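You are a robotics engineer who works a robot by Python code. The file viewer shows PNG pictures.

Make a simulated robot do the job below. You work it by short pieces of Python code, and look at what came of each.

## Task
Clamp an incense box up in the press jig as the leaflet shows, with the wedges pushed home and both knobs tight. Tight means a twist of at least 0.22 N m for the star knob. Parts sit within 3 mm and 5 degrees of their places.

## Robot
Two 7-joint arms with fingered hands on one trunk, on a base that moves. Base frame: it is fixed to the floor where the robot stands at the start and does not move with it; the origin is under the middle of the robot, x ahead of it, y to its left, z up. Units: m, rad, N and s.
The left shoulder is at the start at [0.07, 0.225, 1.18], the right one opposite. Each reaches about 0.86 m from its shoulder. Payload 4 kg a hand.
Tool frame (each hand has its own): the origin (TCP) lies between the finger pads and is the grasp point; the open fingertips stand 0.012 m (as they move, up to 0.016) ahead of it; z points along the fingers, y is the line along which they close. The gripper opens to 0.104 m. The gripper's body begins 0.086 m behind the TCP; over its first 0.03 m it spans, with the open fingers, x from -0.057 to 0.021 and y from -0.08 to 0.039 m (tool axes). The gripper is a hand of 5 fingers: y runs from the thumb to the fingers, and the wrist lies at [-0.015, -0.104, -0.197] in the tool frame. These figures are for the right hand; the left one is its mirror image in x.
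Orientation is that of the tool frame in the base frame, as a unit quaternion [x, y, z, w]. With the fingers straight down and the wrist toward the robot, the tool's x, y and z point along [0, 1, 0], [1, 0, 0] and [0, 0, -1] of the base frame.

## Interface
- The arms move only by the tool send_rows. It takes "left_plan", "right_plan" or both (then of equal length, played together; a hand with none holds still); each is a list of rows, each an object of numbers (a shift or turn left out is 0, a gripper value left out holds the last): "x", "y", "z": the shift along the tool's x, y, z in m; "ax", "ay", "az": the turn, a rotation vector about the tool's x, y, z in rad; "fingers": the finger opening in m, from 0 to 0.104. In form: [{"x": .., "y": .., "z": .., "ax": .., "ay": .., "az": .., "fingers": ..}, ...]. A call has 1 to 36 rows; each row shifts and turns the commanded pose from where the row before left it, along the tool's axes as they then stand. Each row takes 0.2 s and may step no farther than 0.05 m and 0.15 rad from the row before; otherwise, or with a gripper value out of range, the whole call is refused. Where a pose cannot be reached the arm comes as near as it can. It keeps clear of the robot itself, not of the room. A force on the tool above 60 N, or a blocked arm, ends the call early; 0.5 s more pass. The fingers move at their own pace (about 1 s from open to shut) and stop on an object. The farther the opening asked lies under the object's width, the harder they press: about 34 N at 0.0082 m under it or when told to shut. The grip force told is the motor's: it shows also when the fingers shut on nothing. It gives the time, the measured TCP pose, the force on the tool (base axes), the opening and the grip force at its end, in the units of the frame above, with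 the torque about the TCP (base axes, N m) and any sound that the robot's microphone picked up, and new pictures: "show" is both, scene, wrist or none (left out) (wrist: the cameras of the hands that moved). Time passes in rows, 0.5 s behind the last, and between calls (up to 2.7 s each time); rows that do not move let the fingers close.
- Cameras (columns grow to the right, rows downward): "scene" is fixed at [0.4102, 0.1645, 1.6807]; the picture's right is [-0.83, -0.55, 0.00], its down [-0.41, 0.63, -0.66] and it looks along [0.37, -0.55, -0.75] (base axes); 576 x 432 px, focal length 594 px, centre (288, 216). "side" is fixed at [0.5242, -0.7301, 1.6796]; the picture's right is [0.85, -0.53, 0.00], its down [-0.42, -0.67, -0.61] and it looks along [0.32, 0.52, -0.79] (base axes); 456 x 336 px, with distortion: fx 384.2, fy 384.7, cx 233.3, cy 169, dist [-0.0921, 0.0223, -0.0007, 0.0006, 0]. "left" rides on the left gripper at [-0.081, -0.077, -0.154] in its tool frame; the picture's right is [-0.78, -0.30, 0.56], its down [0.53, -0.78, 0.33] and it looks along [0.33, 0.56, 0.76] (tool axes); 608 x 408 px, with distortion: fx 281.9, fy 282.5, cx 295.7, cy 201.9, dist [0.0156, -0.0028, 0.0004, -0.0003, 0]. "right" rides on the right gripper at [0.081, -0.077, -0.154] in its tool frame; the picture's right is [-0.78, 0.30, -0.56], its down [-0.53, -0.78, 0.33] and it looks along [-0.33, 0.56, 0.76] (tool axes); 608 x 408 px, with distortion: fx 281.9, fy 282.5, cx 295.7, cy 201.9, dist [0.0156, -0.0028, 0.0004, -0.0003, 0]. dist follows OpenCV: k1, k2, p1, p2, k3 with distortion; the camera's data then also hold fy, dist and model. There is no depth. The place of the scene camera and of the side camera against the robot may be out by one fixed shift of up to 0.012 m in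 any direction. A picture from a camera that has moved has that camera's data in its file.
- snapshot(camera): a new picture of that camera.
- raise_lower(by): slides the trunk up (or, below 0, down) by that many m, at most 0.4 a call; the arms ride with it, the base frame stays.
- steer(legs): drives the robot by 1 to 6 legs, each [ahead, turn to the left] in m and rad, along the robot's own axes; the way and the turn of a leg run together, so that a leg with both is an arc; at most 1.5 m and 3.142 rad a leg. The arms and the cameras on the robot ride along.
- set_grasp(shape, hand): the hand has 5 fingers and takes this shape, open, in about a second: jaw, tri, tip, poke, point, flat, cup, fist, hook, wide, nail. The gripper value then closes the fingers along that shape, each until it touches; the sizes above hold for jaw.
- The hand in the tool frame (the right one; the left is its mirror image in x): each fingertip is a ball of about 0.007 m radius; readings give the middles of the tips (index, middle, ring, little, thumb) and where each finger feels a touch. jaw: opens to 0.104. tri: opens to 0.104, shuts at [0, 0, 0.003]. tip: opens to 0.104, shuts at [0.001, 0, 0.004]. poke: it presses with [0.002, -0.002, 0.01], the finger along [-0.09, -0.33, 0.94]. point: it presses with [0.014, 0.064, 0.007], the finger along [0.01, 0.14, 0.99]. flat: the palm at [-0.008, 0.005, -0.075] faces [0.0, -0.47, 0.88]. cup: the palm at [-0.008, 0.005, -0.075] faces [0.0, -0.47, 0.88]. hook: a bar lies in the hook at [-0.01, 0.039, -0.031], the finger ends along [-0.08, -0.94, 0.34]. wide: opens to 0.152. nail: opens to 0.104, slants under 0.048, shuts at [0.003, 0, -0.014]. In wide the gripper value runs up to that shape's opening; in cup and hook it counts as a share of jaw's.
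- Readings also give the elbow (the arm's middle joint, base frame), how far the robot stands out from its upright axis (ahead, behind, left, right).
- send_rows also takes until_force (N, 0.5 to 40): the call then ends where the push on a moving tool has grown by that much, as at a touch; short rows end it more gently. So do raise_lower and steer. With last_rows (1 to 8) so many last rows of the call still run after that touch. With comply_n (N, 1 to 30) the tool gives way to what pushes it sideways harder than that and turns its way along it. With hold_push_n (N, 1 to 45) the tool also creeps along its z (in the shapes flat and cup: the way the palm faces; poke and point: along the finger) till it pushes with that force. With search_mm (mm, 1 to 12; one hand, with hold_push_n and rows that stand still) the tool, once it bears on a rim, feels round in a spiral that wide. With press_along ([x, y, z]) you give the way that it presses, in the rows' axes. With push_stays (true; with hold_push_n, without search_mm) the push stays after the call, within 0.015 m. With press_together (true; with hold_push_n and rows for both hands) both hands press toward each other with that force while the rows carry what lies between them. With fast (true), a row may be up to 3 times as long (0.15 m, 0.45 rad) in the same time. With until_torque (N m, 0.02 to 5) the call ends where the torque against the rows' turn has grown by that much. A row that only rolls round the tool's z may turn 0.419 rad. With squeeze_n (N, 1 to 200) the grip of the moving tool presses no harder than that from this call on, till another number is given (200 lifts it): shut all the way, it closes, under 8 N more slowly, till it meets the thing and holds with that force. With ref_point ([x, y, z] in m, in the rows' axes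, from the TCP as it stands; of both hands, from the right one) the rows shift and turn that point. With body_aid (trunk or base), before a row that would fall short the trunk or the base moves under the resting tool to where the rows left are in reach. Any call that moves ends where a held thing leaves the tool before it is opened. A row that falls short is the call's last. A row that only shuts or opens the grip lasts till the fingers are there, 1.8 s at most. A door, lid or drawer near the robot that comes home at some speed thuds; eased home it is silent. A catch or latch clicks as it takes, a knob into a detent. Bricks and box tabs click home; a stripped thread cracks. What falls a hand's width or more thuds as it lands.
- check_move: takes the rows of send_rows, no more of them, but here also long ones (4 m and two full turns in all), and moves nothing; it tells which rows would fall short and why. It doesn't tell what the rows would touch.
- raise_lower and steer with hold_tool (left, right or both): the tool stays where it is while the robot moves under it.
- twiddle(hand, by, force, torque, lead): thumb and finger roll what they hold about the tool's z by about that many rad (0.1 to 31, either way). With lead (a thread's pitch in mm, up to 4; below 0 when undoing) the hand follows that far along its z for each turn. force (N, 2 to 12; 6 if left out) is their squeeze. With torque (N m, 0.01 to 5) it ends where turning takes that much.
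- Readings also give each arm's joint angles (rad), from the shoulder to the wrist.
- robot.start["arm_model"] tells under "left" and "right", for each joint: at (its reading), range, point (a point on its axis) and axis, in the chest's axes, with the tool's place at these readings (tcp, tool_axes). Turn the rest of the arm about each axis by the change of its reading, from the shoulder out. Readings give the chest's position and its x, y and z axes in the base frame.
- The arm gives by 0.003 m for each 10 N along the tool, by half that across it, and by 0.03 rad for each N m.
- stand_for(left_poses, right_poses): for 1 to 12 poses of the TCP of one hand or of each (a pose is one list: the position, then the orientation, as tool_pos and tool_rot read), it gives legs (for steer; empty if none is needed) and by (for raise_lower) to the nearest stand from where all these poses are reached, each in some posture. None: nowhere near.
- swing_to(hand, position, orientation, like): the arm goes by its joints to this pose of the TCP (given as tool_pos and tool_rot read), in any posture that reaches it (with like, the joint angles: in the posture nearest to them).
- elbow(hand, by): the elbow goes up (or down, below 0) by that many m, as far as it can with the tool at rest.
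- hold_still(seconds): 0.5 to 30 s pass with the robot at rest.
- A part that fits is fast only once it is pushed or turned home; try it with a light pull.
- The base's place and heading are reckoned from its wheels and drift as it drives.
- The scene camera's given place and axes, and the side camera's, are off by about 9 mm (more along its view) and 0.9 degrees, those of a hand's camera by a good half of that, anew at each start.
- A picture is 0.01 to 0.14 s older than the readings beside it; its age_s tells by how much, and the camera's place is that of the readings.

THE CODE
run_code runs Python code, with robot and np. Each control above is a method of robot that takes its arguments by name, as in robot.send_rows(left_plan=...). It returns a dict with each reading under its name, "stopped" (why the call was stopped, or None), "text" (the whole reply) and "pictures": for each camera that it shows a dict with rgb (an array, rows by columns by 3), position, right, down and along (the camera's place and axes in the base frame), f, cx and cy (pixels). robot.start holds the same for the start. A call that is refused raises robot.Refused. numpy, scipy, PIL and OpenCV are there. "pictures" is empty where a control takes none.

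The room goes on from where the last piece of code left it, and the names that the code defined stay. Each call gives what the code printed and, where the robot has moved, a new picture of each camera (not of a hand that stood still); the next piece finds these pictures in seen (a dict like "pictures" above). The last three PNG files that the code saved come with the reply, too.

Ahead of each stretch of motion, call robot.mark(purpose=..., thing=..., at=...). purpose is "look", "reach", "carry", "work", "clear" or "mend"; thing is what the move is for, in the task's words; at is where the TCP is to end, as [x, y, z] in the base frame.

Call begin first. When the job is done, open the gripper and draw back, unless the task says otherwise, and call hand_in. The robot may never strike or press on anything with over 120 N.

Request:
begin()

```text
The code runs in /workdir/runs/start0.
time: 0.0
left_tool_pos: [0.5771, 0.0608, 1.1387]
left_tool_rot: [0.707, 0.707, -0.001, 0.0]
left_contact_force: [0.9, 0.3, 0.3]
left_wrist_torque: [-0.01, -0.02, 0.02]
left_opening: 0.1038
left_gripper_force: 0.0
left_shape: jaw
left_fingertips: [[-0.0056, 0.0582, 0.0027], [0.0118, 0.0592, 0.0046], [0.028, 0.0596, 0.0004], [0.043, 0.057, -0.0192], [-0.0004, -0.0591, 0.0022]]
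left_joint angles: [1.363, 0.243, -0.775, 1.686, 0.709, -2.011, 0.888]
left_elbow: [0.3904, 0.2908, 1.1278]
right_tool_pos: [0.4234, -0.3652, 1.0789]
right_tool_rot: [0.707, 0.707, 0.0, 0.0]
right_contact_force: [0.3, 1.0, -0.3]
right_wrist_torque: [0.01, 0.0, 0.03]
right_opening: 0.1037
right_gripper_force: 0.0
right_shape: jaw
right_fingertips: [[0.0054, 0.0583, 0.0033], [-0.0113, 0.0582, 0.004], [-0.0288, 0.0584, -0.0005], [-0.0432, 0.0573, -0.0189], [-0.0007, -0.0591, 0.0026]]
right_joint angles: [-0.019, 1.496, 0.428, 2.262, 1.372, -1.426, 0.667]
right_elbow: [0.0877, -0.555, 1.166]
trunk travel left (down, up): [-0.675, 0.265]
robot x, y, heading: [-0.0004, -0.0007, -0.002]
stands out: [0.652, 0.27, 0.363, 0.625]
chest position: [-0.0003, -0.0002, 1.1804]
chest axes: [[1.0, 0.0, -0.0002], [0.0, 1.0, 0.0001], [0.0002, -0.0001, 1.0]]
at 0 s; pictures: scene, right, left, side
```

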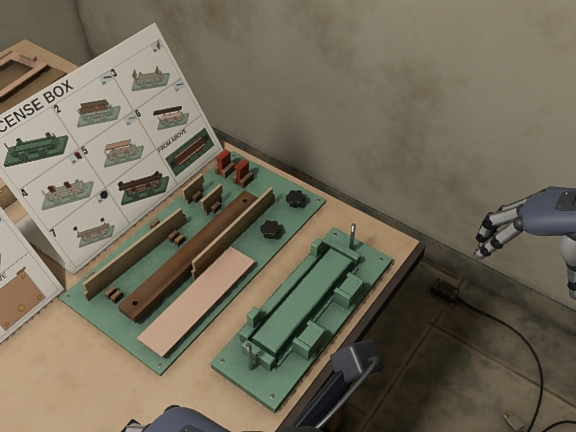

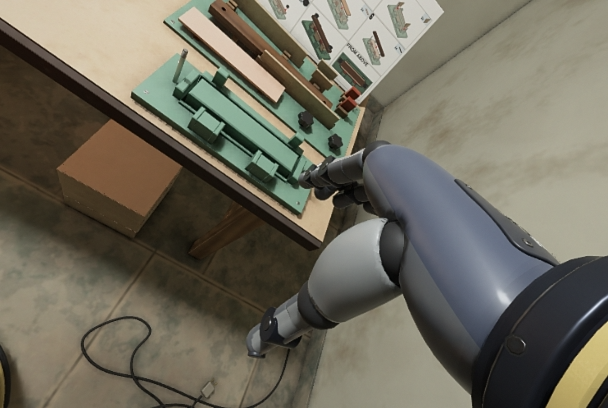

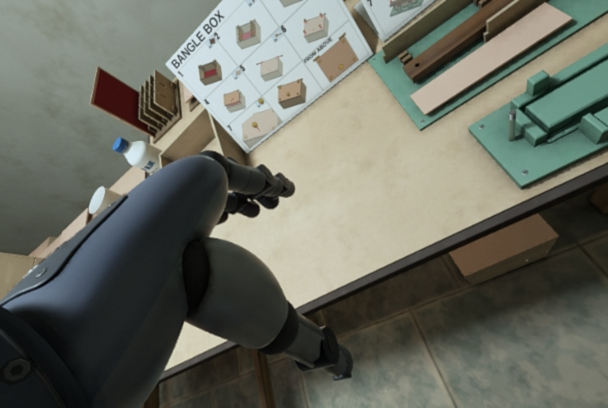

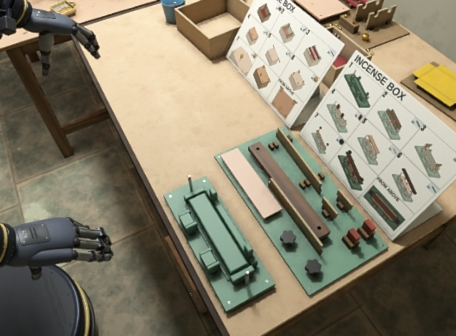

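```python
from PIL import Image
import cv2, json
S=robot.start
print(S.keys())
for k,v in S['pictures'].items():
    print(k,{a:(b if a!='rgb' else b.shape) for a,b in v.items()})
print(S['arm_model'])
def crop(p,x0,y0,x1,y1,s,name):
    im=Image.fromarray(p['rgb'] if isinstance(p,dict) else p).crop((x0,y0,x1,y1))
    im=im.resize((int((x1-x0)*s),int((y1-y0)*s)),Image.BICUBIC); im.save(name)
P0=S['pictures']
crop(P0['scene'],0,10,240,280,5,'a.png')
crop(P0['scene'],50,130,430,420,4,'b.png')
crop(P0['side'],150,40,456,330,4,'c.png')
```

```text
dict_keys(['stopped', 'text', 'time', 'left_tool_pos', 'left_tool_rot', 'left_contact_force', 'left_wrist_torque', 'left_opening', 'left_gripper_force', 'left_shape', 'left_fingertips', 'left_joint angles', 'left_elbow', 'right_tool_pos', 'right_tool_rot', 'right_contact_force', 'right_wrist_torque', 'right_opening', 'right_gripper_force', 'right_shape', 'right_fingertips', 'right_joint angles', 'right_elbow', 'trunk travel left (down, up)', 'robot x, y, heading', 'stands out', 'chest position', 'chest axes', 'pictures', 'arm_model'])
scene {'position': array([0.4102, 0.1645, 1.6807]), 'right': array([-0.8337, -0.5523,  0.    ]), 'down': array([-0.4143,  0.6253, -0.6613]), 'along': array([ 0.3652, -0.5513, -0.7501]), 'f': 593.5, 'cx': 288.0, 'cy': 216.0, 'age_s': 0.096, 'rgb': (432, 576, 3)}
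right {'position': array([ 0.3466, -0.2855,  1.2335]), 'right': array([ 0.2957, -0.7759,  0.5573]), 'down': array([-0.777 , -0.5347, -0.3322]), 'along': array([ 0.5557, -0.3348, -0.761 ]), 'f': 281.9, 'cx': 295.7, 'cy': 201.9, 'fy': 282.5, 'dist': array([ 0.0156, -0.0028,  0.0004, -0.0003,  0.    ]), 'model': 'radial', 'age_s': 0.033, 'rgb': (408, 608, 3)}
left {'position': array([ 0.4983, -0.0203,  1.2936]), 'right': array([-0.2949, -0.7779, -0.555 ]), 'down': array([-0.7791,  0.532 , -0.3316]), 'along': array([ 0.5532,  0.3346, -0.7629]), 'f': 281.9, 'cx': 295.7, 'cy': 201.9, 'fy': 282.5, 'dist': array([ 0.0156, -0.0028,  0.0004, -0.0003,  0.    ]), 'model': 'radial', 'age_s': 0.03, 'rgb': (408, 608, 3)}
side {'position': array([ 0.5242, -0.7301,  1.6796]), 'right': array([ 0.8492, -0.528 ,  0.    ]), 'down': array([-0.4195, -0.6747, -0.6073]), 'along': array([ 0.3207,  0.5157, -0.7945]), 'f': 384.2, 'cx': 233.3, 'cy': 169.0, 'fy': 384.7, 'dist': array([-0.0921,  0.0223, -0.0007,  0.0006,  0.    ]), 'model': 'radial', 'age_s': 0.074, 'rgb': (336, 456, 3)}
{'left': {'at': [1.36223, 0.24278, -0.77458, 1.68599, 0.7086, -2.0101, 0.88802], 'range': [[-1.15192, 2.96706], [-0.40143, 2.56563], [-2.56563, 2.56563], [0.03491, 2.51327], [-2.86234, 2.86234], [-2.00713, 2.00713], [-3.00197, 3.00197]], 'point': [[0.0698, 0.1552, 0.0001], [0.0698, 0.2252, 0.0], [0.1638, 0.249, -0.0198], [0.3894, 0.2909, -0.0529], [0.429, 0.2245, 0.0124], [0.4714, 0.0766, 0.1564], [0.5045, 0.0766, 0.1124]], 'axis': [[0.0, -1.0, 0.0001], [0.2069, 0.0001, 0.9784], [-0.9497, -0.2404, 0.2008], [0.0235, -0.6938, -0.7198], [-0.2012, 0.702, -0.6832], [-0.6194, -0.6315, -0.4664], [-0.6012, -0.0004, 0.7991]], 'slides': [False, False, False, False, False, False, False], 'tcp': [0.5757, 0.0616, -0.0409], 'tool_axes':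 [[-0.0008, 1.0, -0.0001], [1.0, 0.0008, -0.0008], [-0.0008, -0.0001, -1.0]]}, 'right': {'at': [-0.01937, 1.49592, 0.42761, 2.2616, 1.37165, -1.42576, 0.66602], 'range': [[-1.15192, 2.96706], [-0.40143, 2.56563], [-2.56563, 2.56563], [0.03491, 2.51327], [-2.86234, 2.86234], [-2.00713, 2.00713], [-3.00197, 3.00197]], 'point': [[0.0698, -0.1548, 0.0001], [0.0698, -0.2248, 0.0001], [0.0697, -0.3235, -0.0073], [0.0877, -0.5545, -0.0166], [0.1696, -0.5096, 0.0223], [0.3189, -0.3807, 0.0966], [0.352, -0.3807, 0.0527]], 'axis': [[0.0, -1.0, 0.0001], [-0.9998, 0.0, 0.0192], [-0.0014, -0.9972, -0.0746], [-0.3972, -0.0679, 0.9152], [0.7082, 0.6116, 0.3527], [0.4935, -0.7861, 0.3721], [0.6019, 0.0, -0.7985]], 'slides': [False, False, False, False, False, False, False], 'tcp': [0.4234, -0.3657, -0.1006], 'tool_axes': [[-0.0002, 1.0, -0.0002], [1.0, 0.0002, 0.0002], [0.0002, -0.0002, -1.0]]}}
at 0 s; pictures: a.png, b.png, c.png
```

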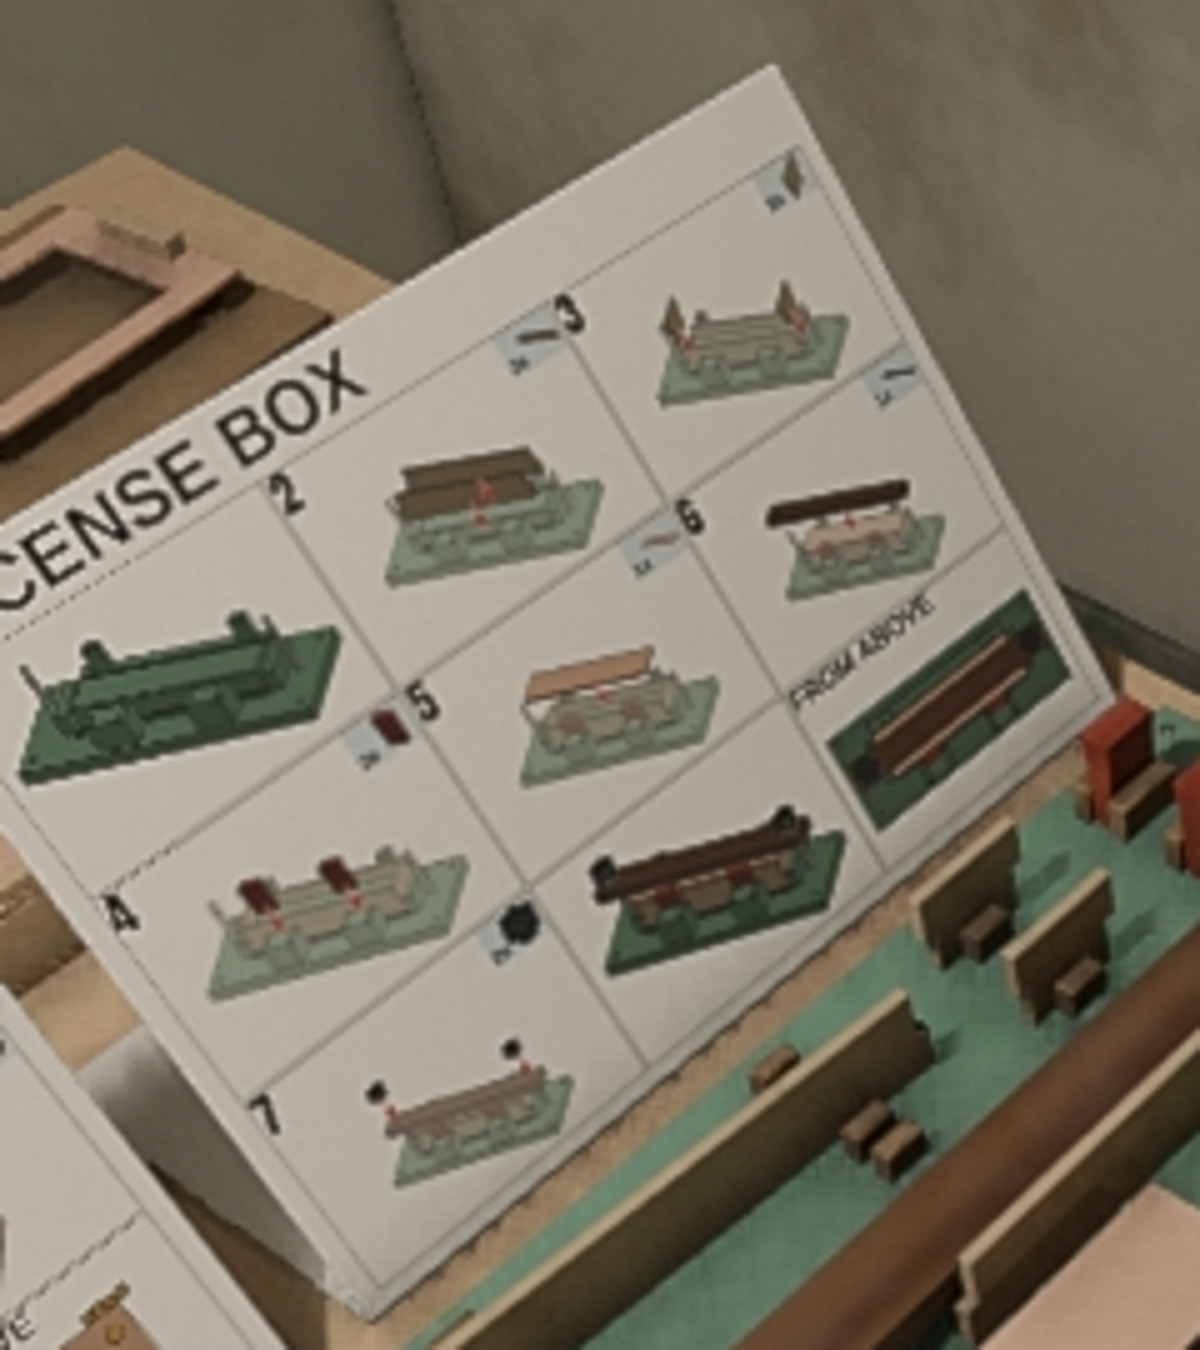

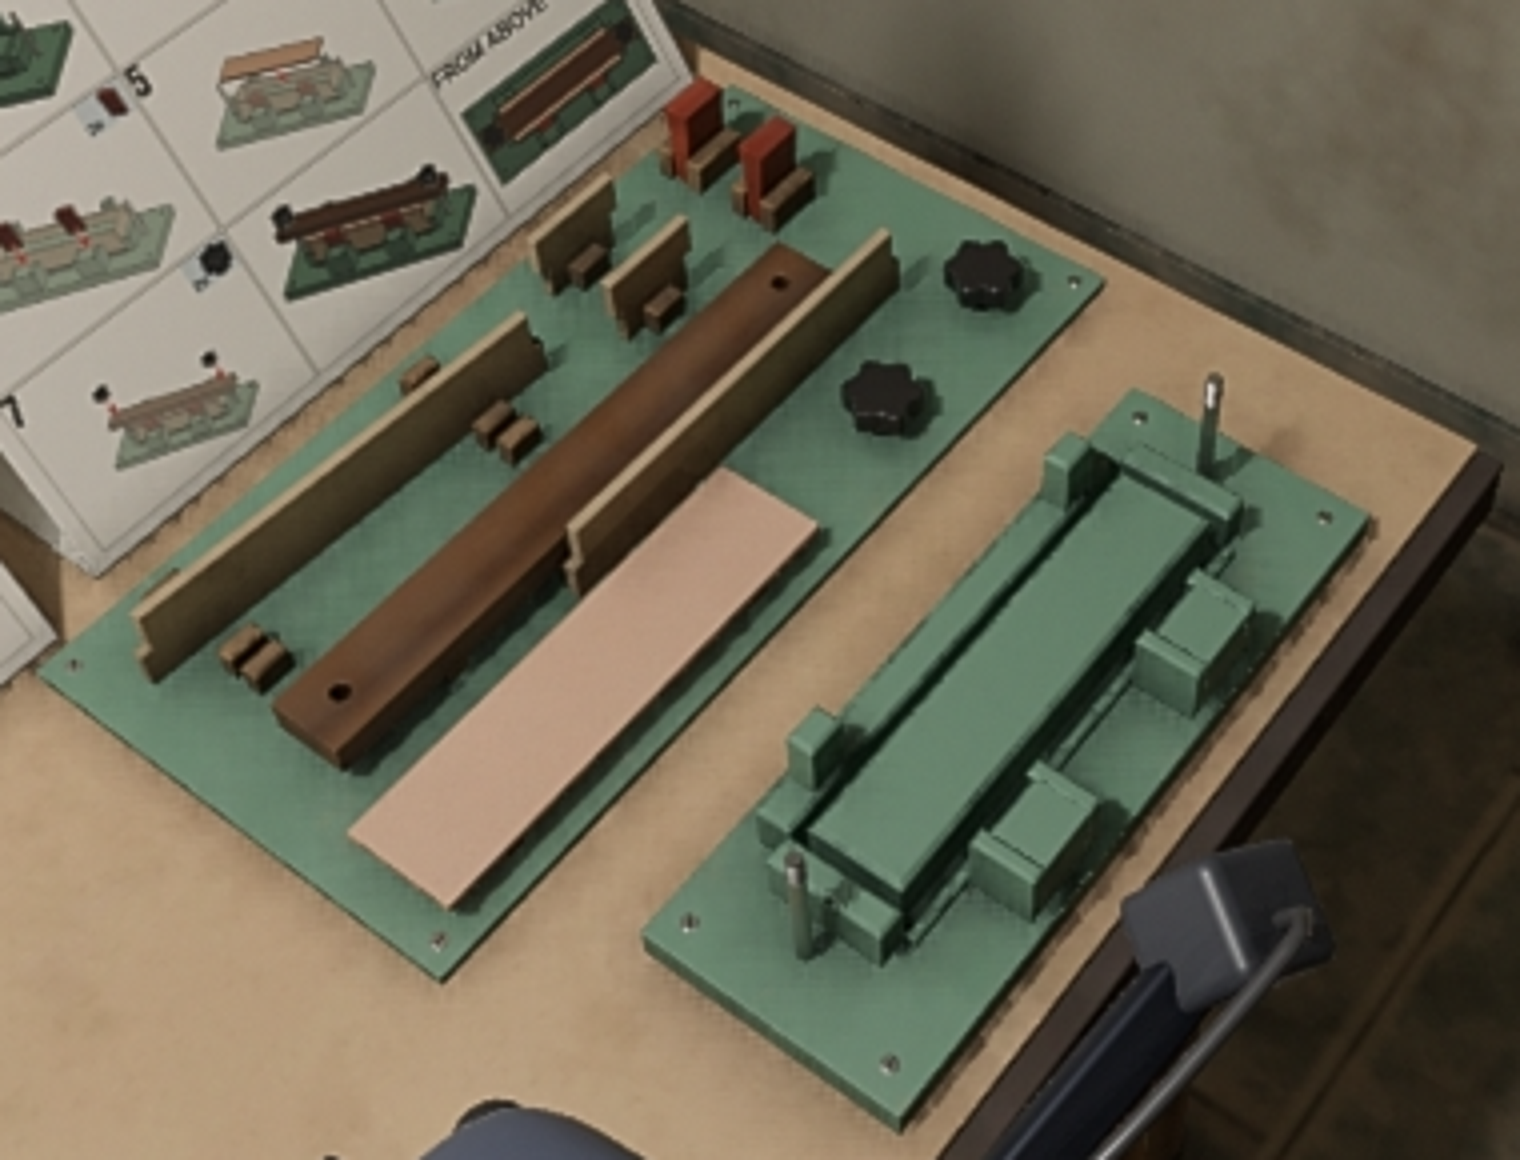

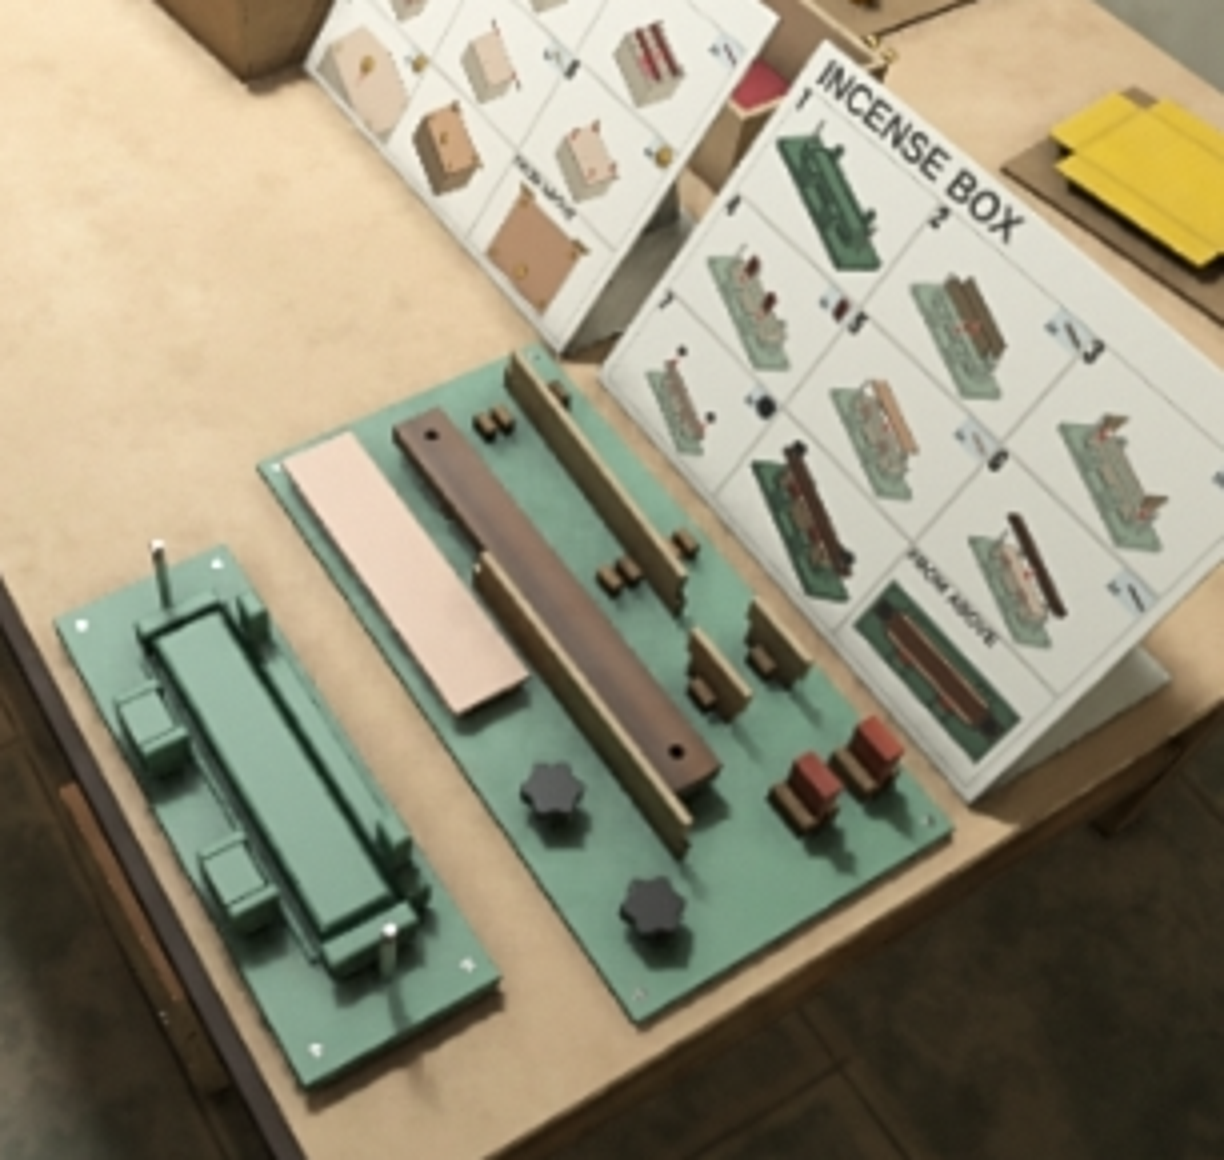

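```python
def rect(p,pts,W,H,name):
    M=cv2.getPerspectiveTransform(np.float32(pts),np.float32([[0,0],[W,0],[W,H],[0,H]]))
    im=cv2.warpPerspective(p['rgb'],M,(W,H),flags=cv2.INTER_CUBIC); Image.fromarray(im).save(name)
rect(P0['scene'],[[-35,133],[155,23],[223.5,150],[74,274]],1600,1300,'a.png')
crop(P0['right'],120,0,450,230,5,'b.png')
crop(P0['left'],340,0,608,200,5,'c.png')
```

```text
at 0 s; pictures: a.png, b.png, c.png
```

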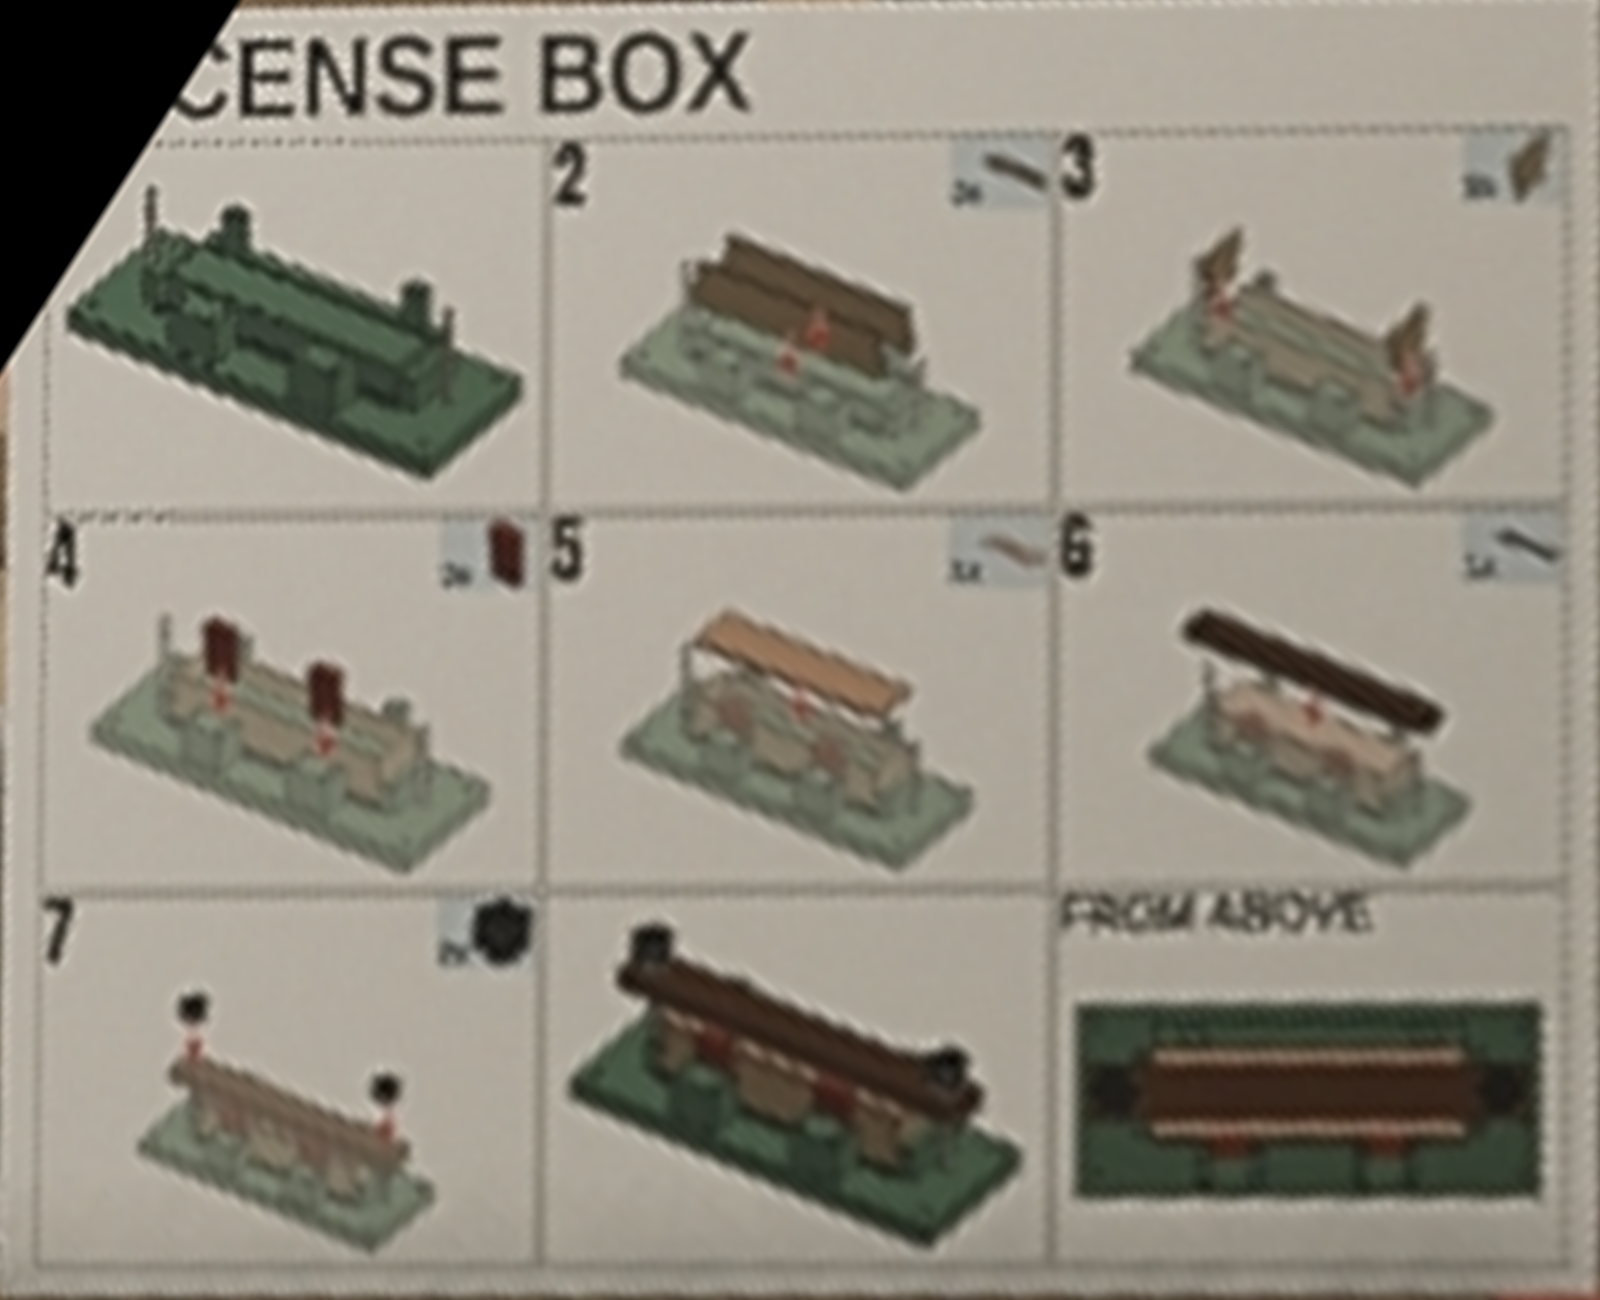

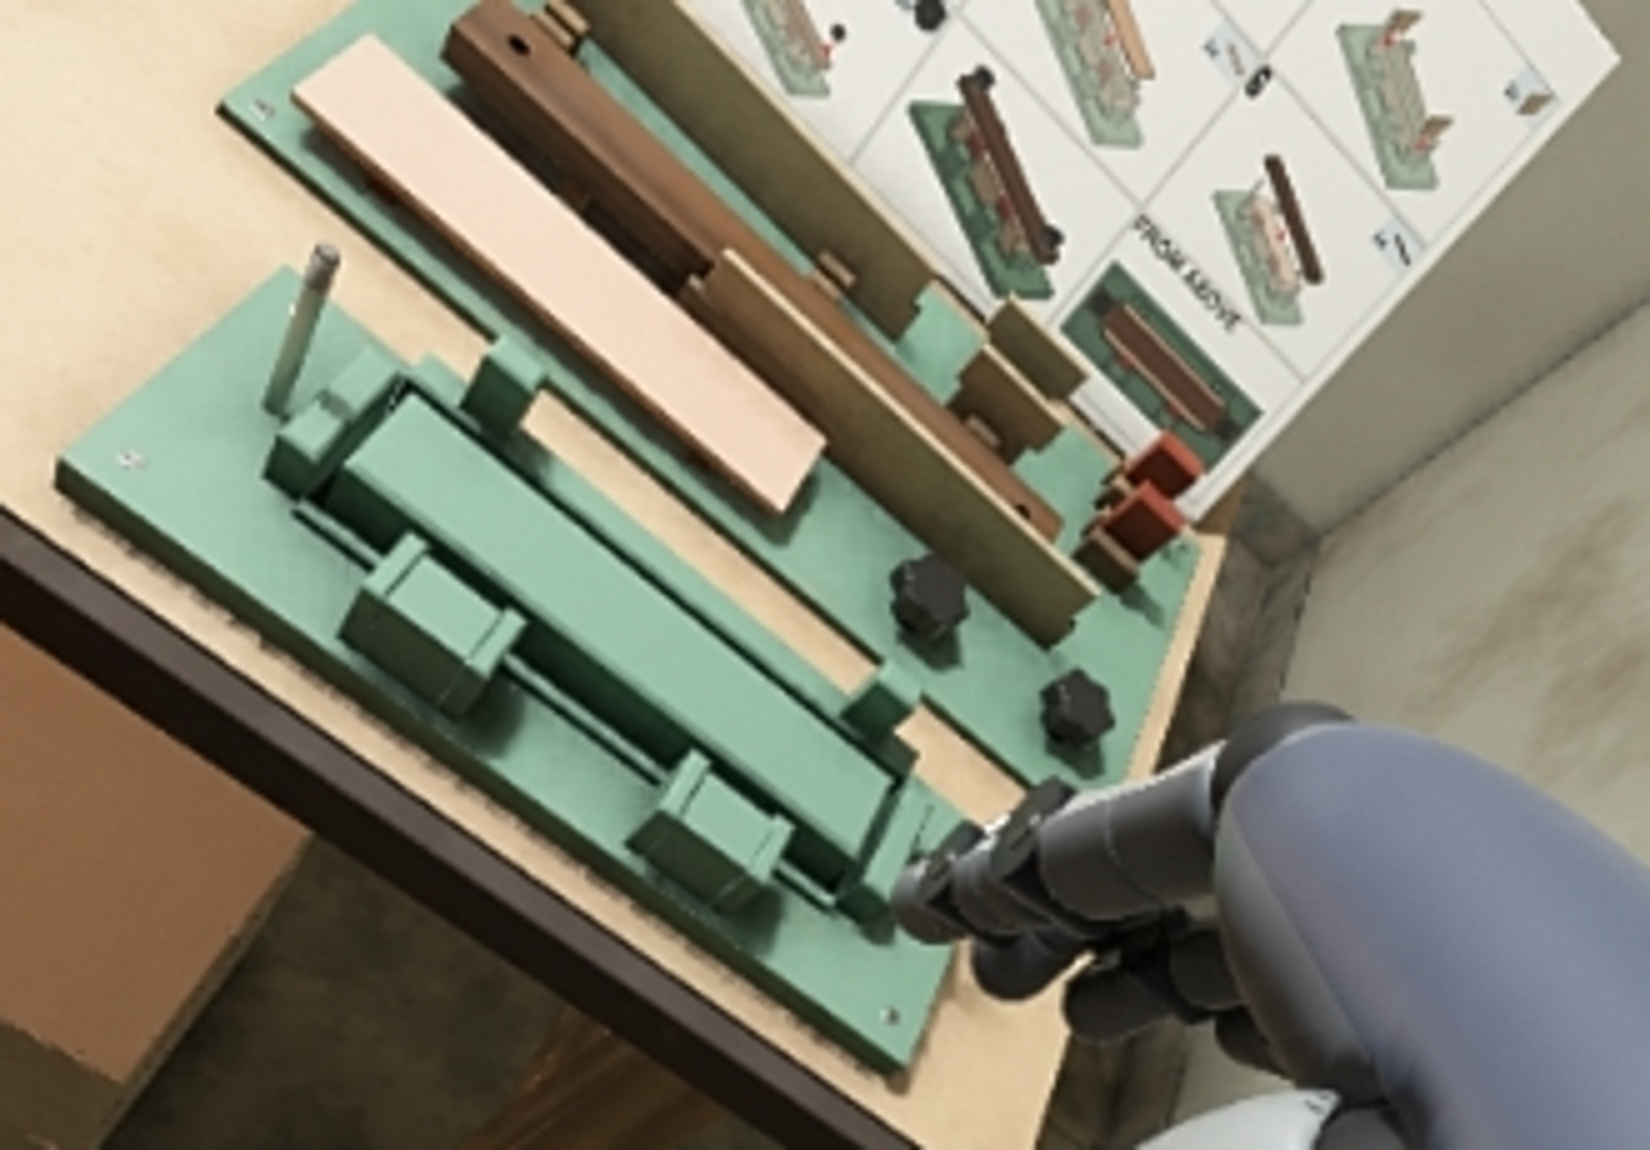

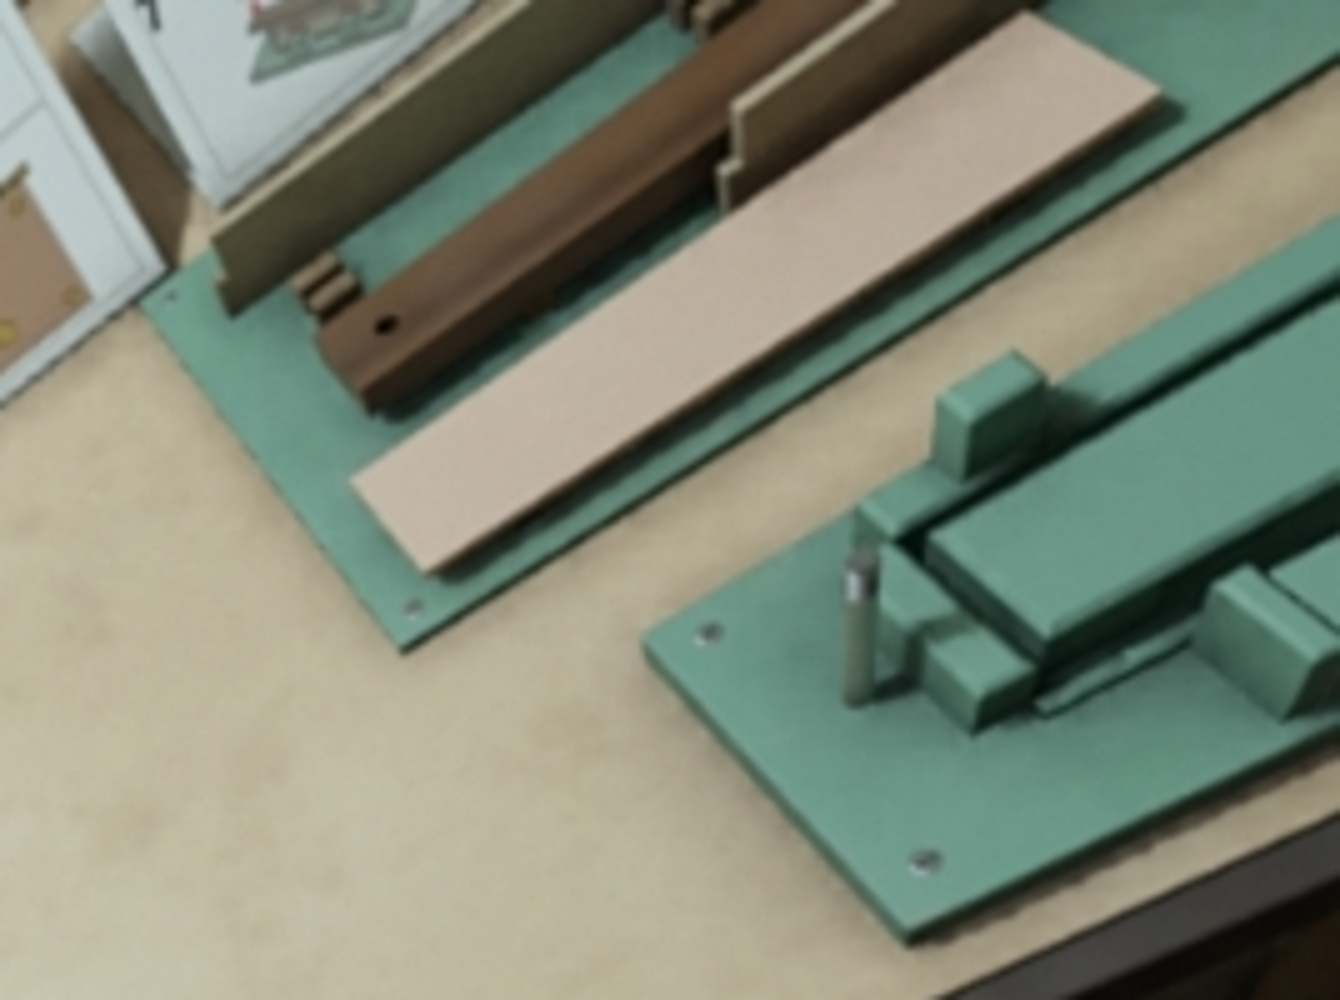

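```python
from scipy.spatial.transform import Rotation as Rot
from scipy.optimize import least_squares
np.set_printoptions(precision=4,suppress=True,linewidth=160)
PICS={}   # id -> (camname, pic)
for k in P0: PICS[k+'0']=(k,P0[k])
CAL={k:np.zeros(6) for k in P0}
def campose(pid,cal=None):
    c,p=PICS[pid]; d=(cal or CAL)[c]
    R=np.array([p['right'],p['down'],p['along']]).T
    u,_,vt=np.linalg.svd(R); R=u@vt
    return np.array(p['position'])+R@d[:3], R@Rot.from_rotvec(d[3:6]).as_matrix()
def proj(pid,X,cal=None):
    c,p=PICS[pid]; t,R=campose(pid,cal)
    Y=(np.atleast_2d(X)-t)@R; x=Y[:,0]/Y[:,2]; y=Y[:,1]/Y[:,2]
    if 'dist' in p:
        k1,k2,p1,p2,k3=p['dist']; r2=x*x+y*y; g=1+k1*r2+k2*r2*r2+k3*r2**3
        x,y=x*g+2*p1*x*y+p2*(r2+2*x*x), y*g+p1*(r2+2*y*y)+2*p2*x*y
    return np.stack([p['f']*x+p['cx'],p.get('fy',p['f'])*y+p['cy']],1)
def ray(pid,uv,cal=None):
    c,p=PICS[pid]; t,R=campose(pid,cal)
    K=np.array([[p['f'],0,p['cx']],[0,p.get('fy',p['f']),p['cy']],[0,0,1]])
    n=cv2.undistortPoints(np.array([[uv]],float),K,np.array(p.get('dist',np.zeros(5)),float))[0,0]
    d=R@np.array([n[0],n[1],1]); return t,d/np.linalg.norm(d)
def onz(pid,uv,z):
    t,d=ray(pid,uv); return t+d*(z-t[2])/d[2]
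def tri(obs):
    A=np.zeros((3,3));b=np.zeros(3)
    for pid,uv in obs:
        t,d=ray(pid,uv); M=np.eye(3)-np.outer(d,d); A+=M;b+=M@t
    return np.linalg.solve(A,b)
OBS={}
def add(pid,x0,y0,s,d):
    for k,(X,Y) in d.items(): OBS.setdefault(k,{})[pid]=np.array([x0+X/s,y0+Y/s])
add('scene0',50,130,4,dict(J1=(689,922),J2=(889,1064),J3=(1139,417),J4=(1324,517),T1=(74,665),T2=(438,940),T3=(734,103),T4=(1074,282),SL=(794,860),SR=(1214,379),HL=(340,692),HR=(780,283),P1=(349,832),P2=(452,907),P4=(817,524),P3=(726,467),K1=(883,392),K2=(984,268)))
add('side0',150,40,4,dict(J1=(217,564),J2=(82,625),J3=(468,964),J4=(316,1049),T1=(535,355),T2=(277,467),T3=(927,820),T4=(640,994),SL=(157,545),SR=(389,930),HL=(431,435),HR=(676,751),P1=(352,432),P2=(283,460),P4=(457,714),P3=(528,677),K1=(552,787),K2=(653,904)))
add('right0',120,0,5,dict(J2=(132,460),J4=(890,1016),T2=(263,110),T3=(1180,548),SL=(326,254),HL=(518,43),HR=(1022,513),P1=(372,33),P2=(293,92),P4=(781,511),P3=(826,441),K1=(930,592),K2=(1078,705)))
add('left0',340,0,5,dict(J1=(708,632),J2=(925,860),T1=(171,297),T2=(413,608),SL=(862,560),HL=(386,324),P1=(352,481),P2=(426,572),P4=(1160,92),P3=(1026,12)))
LEVEL=[['J1','J2','J3','J4'],['T1','T2','T3','T4'],['SL','SR'],['HL','HR'],['P1','P2','P3','P4'],['K1','K2']]
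PT={}
def BA(verbose=True,extra=None):
    names=[k for k in OBS if len(OBS[k])>=2]; cams=list(CAL)
    x0=np.concatenate([np.concatenate([CAL[c] for c in cams])]+[tri(list(OBS[k].items())) for k in names])
    pids=sorted({p for k in names for p in OBS[k]})
    idx={p:[i for i,k in enumerate(names) if p in OBS[k]] for p in pids}
    uv={p:np.array([OBS[names[i]][p] for i in idx[p]]) for p in pids}
    def f(x):
        cal={c:x[6*i:6*i+6] for i,c in enumerate(cams)}; X=x[24:].reshape(-1,3); r=[]
        for p in pids: r.append(((proj(p,X[idx[p]],cal)-uv[p])/0.4).ravel())
        for c in cams:
            s=(0.009,0.011) if c in('scene','side') else (0.0035,0.006)
            r.append(cal[c][:3]/s[0]); r.append(cal[c][3:]/s[1])
        for g in LEVEL:
            z=np.array([X[names.index(k),2] for k in g if k in names]); 
            if len(z)>1: r.append((z-z.mean())/0.0003)
        if extra: r.append(extra(cal,dict(zip(names,X))))
        return np.concatenate(r)
    s=least_squares(f,x0,x_scale=0.001,loss='soft_l1',f_scale=2)
    for i,c in enumerate(cams): CAL[c]=s.x[6*i:6*i+6].copy()
    X=s.x[24:].reshape(-1,3)
    for k,x in zip(names,X): PT[k]=x
    if verbose:
        for c in cams: print(c,CAL[c])
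        for k in names: print(k,PT[k],{p:round(float(np.linalg.norm(proj(p,PT[k])[0]-OBS[k][p])),1) for p in OBS[k]})
BA()
```

```text
scene [ 0.002  -0.0057  0.0113  0.0002 -0.0188 -0.0048]
right [ 0.0006  0.0022 -0.0037 -0.0123  0.003  -0.0003]
left [-0.0022 -0.0007  0.0033 -0.0028 -0.0111  0.0035]
side [ 0.0001  0.0049  0.0019 -0.009  -0.0069 -0.0069]
J1 [ 0.7733 -0.1624  0.7963] {'scene0': 0.0, 'side0': 0.1, 'left0': 0.0}
J2 [ 0.6705 -0.1588  0.7962] {'scene0': 0.1, 'side0': 0.1, 'right0': 0.2, 'left0': 0.1}
J3 [ 0.7608 -0.4926  0.7963] {'scene0': 0.0, 'side0': 0.0}
J4 [ 0.6583 -0.4893  0.7963] {'scene0': 0.1, 'side0': 0.2, 'right0': 0.2}
T1 [ 1.0859 -0.1105  0.7859] {'scene0': 0.1, 'side0': 0.2, 'left0': 0.2}
T2 [ 0.8572 -0.102   0.7858] {'scene0': 0.4, 'side0': 0.3, 'right0': 0.2, 'left0': 0.2}
T3 [ 1.0664 -0.567   0.7859] {'scene0': 0.2, 'side0': 0.1, 'right0': 0.1}
T4 [ 0.8396 -0.5586  0.7858] {'scene0': 0.2, 'side0': 0.1}
SL [ 0.7257 -0.1779  0.8716] {'scene0': 0.1, 'side0': 0.1, 'right0': 0.3, 'left0': 0.1}
SR [ 0.7147 -0.4745  0.8716] {'scene0': 0.2, 'side0': 0.2}
HL [ 0.9564 -0.1557  0.817 ] {'scene0': 0.1, 'side0': 0.3, 'right0': 0.1, 'left0': 0.1}
HR [ 0.9447 -0.4522  0.817 ] {'scene0': 0.2, 'side0': 0.0, 'right0': 0.2}
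P1 [ 0.9138 -0.1128  0.8032] {'scene0': 0.1, 'side0': 0.4, 'right0': 0.3, 'left0': 0.4}
P2 [ 0.8552 -0.1109  0.8032] {'scene0': 0.4, 'side0': 0.6, 'right0': 0.1, 'left0': 0.2}
P4 [ 0.8473 -0.3507  0.8031] {'scene0': 0.2, 'side0': 0.4, 'right0': 0.1, 'left0': 0.2}
P3 [ 0.9037 -0.3532  0.8033] {'scene0': 0.4, 'side0': 0.4, 'right0': 0.5, 'left0': 0.5}
K1 [ 0.8662 -0.4287  0.8075] {'scene0': 0.2, 'side0': 0.3, 'right0': 0.4}
K2 [ 0.8719 -0.5232  0.8075] {'scene0': 0.3, 'side0': 0.3, 'right0': 0.4}
at 0 s; pictures: none, as the robot has not moved
```

```python
def cropg(pid,x0,y0,x1,y1,s,name,lines=None,pts=None,gamma=1.0,step=10):
    rgb=PICS[pid][1]['rgb']
    im=Image.fromarray(rgb).crop((x0,y0,x1,y1)).resize((int((x1-x0)*s),int((y1-y0)*s)),Image.LANCZOS)
    a=np.array(im)
    if gamma!=1: a=(255*(a/255.)**gamma).astype(np.uint8)
    a=np.ascontiguousarray(a)
    if lines:
        for (A,B,col) in lines:
            q=(proj(pid,np.linspace(A,B,8))-[x0,y0])*s-0.5
            if np.abs(q).max()<1e5: cv2.polylines(a,[np.int32(q*16)],False,col,1,cv2.LINE_AA,4)
    if pts is not None:
        for P in pts:
            q=(proj(pid,P)[0]-[x0,y0])*s-0.5
            cv2.drawMarker(a,(int(round(q[0])),int(round(q[1]))),(255,0,255),cv2.MARKER_CROSS,12,1)
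    if name: Image.fromarray(a).save(name)
    return a
cropg('scene0',205,215,400,420,8,'a.png',gamma=0.7)
cropg('right0',125,40,325,220,8,'b.png',gamma=0.7)
cropg('side0',160,170,280,315,10,'c.png',gamma=0.8)
```

```text
at 0 s; pictures: a.png, b.png, c.png
```

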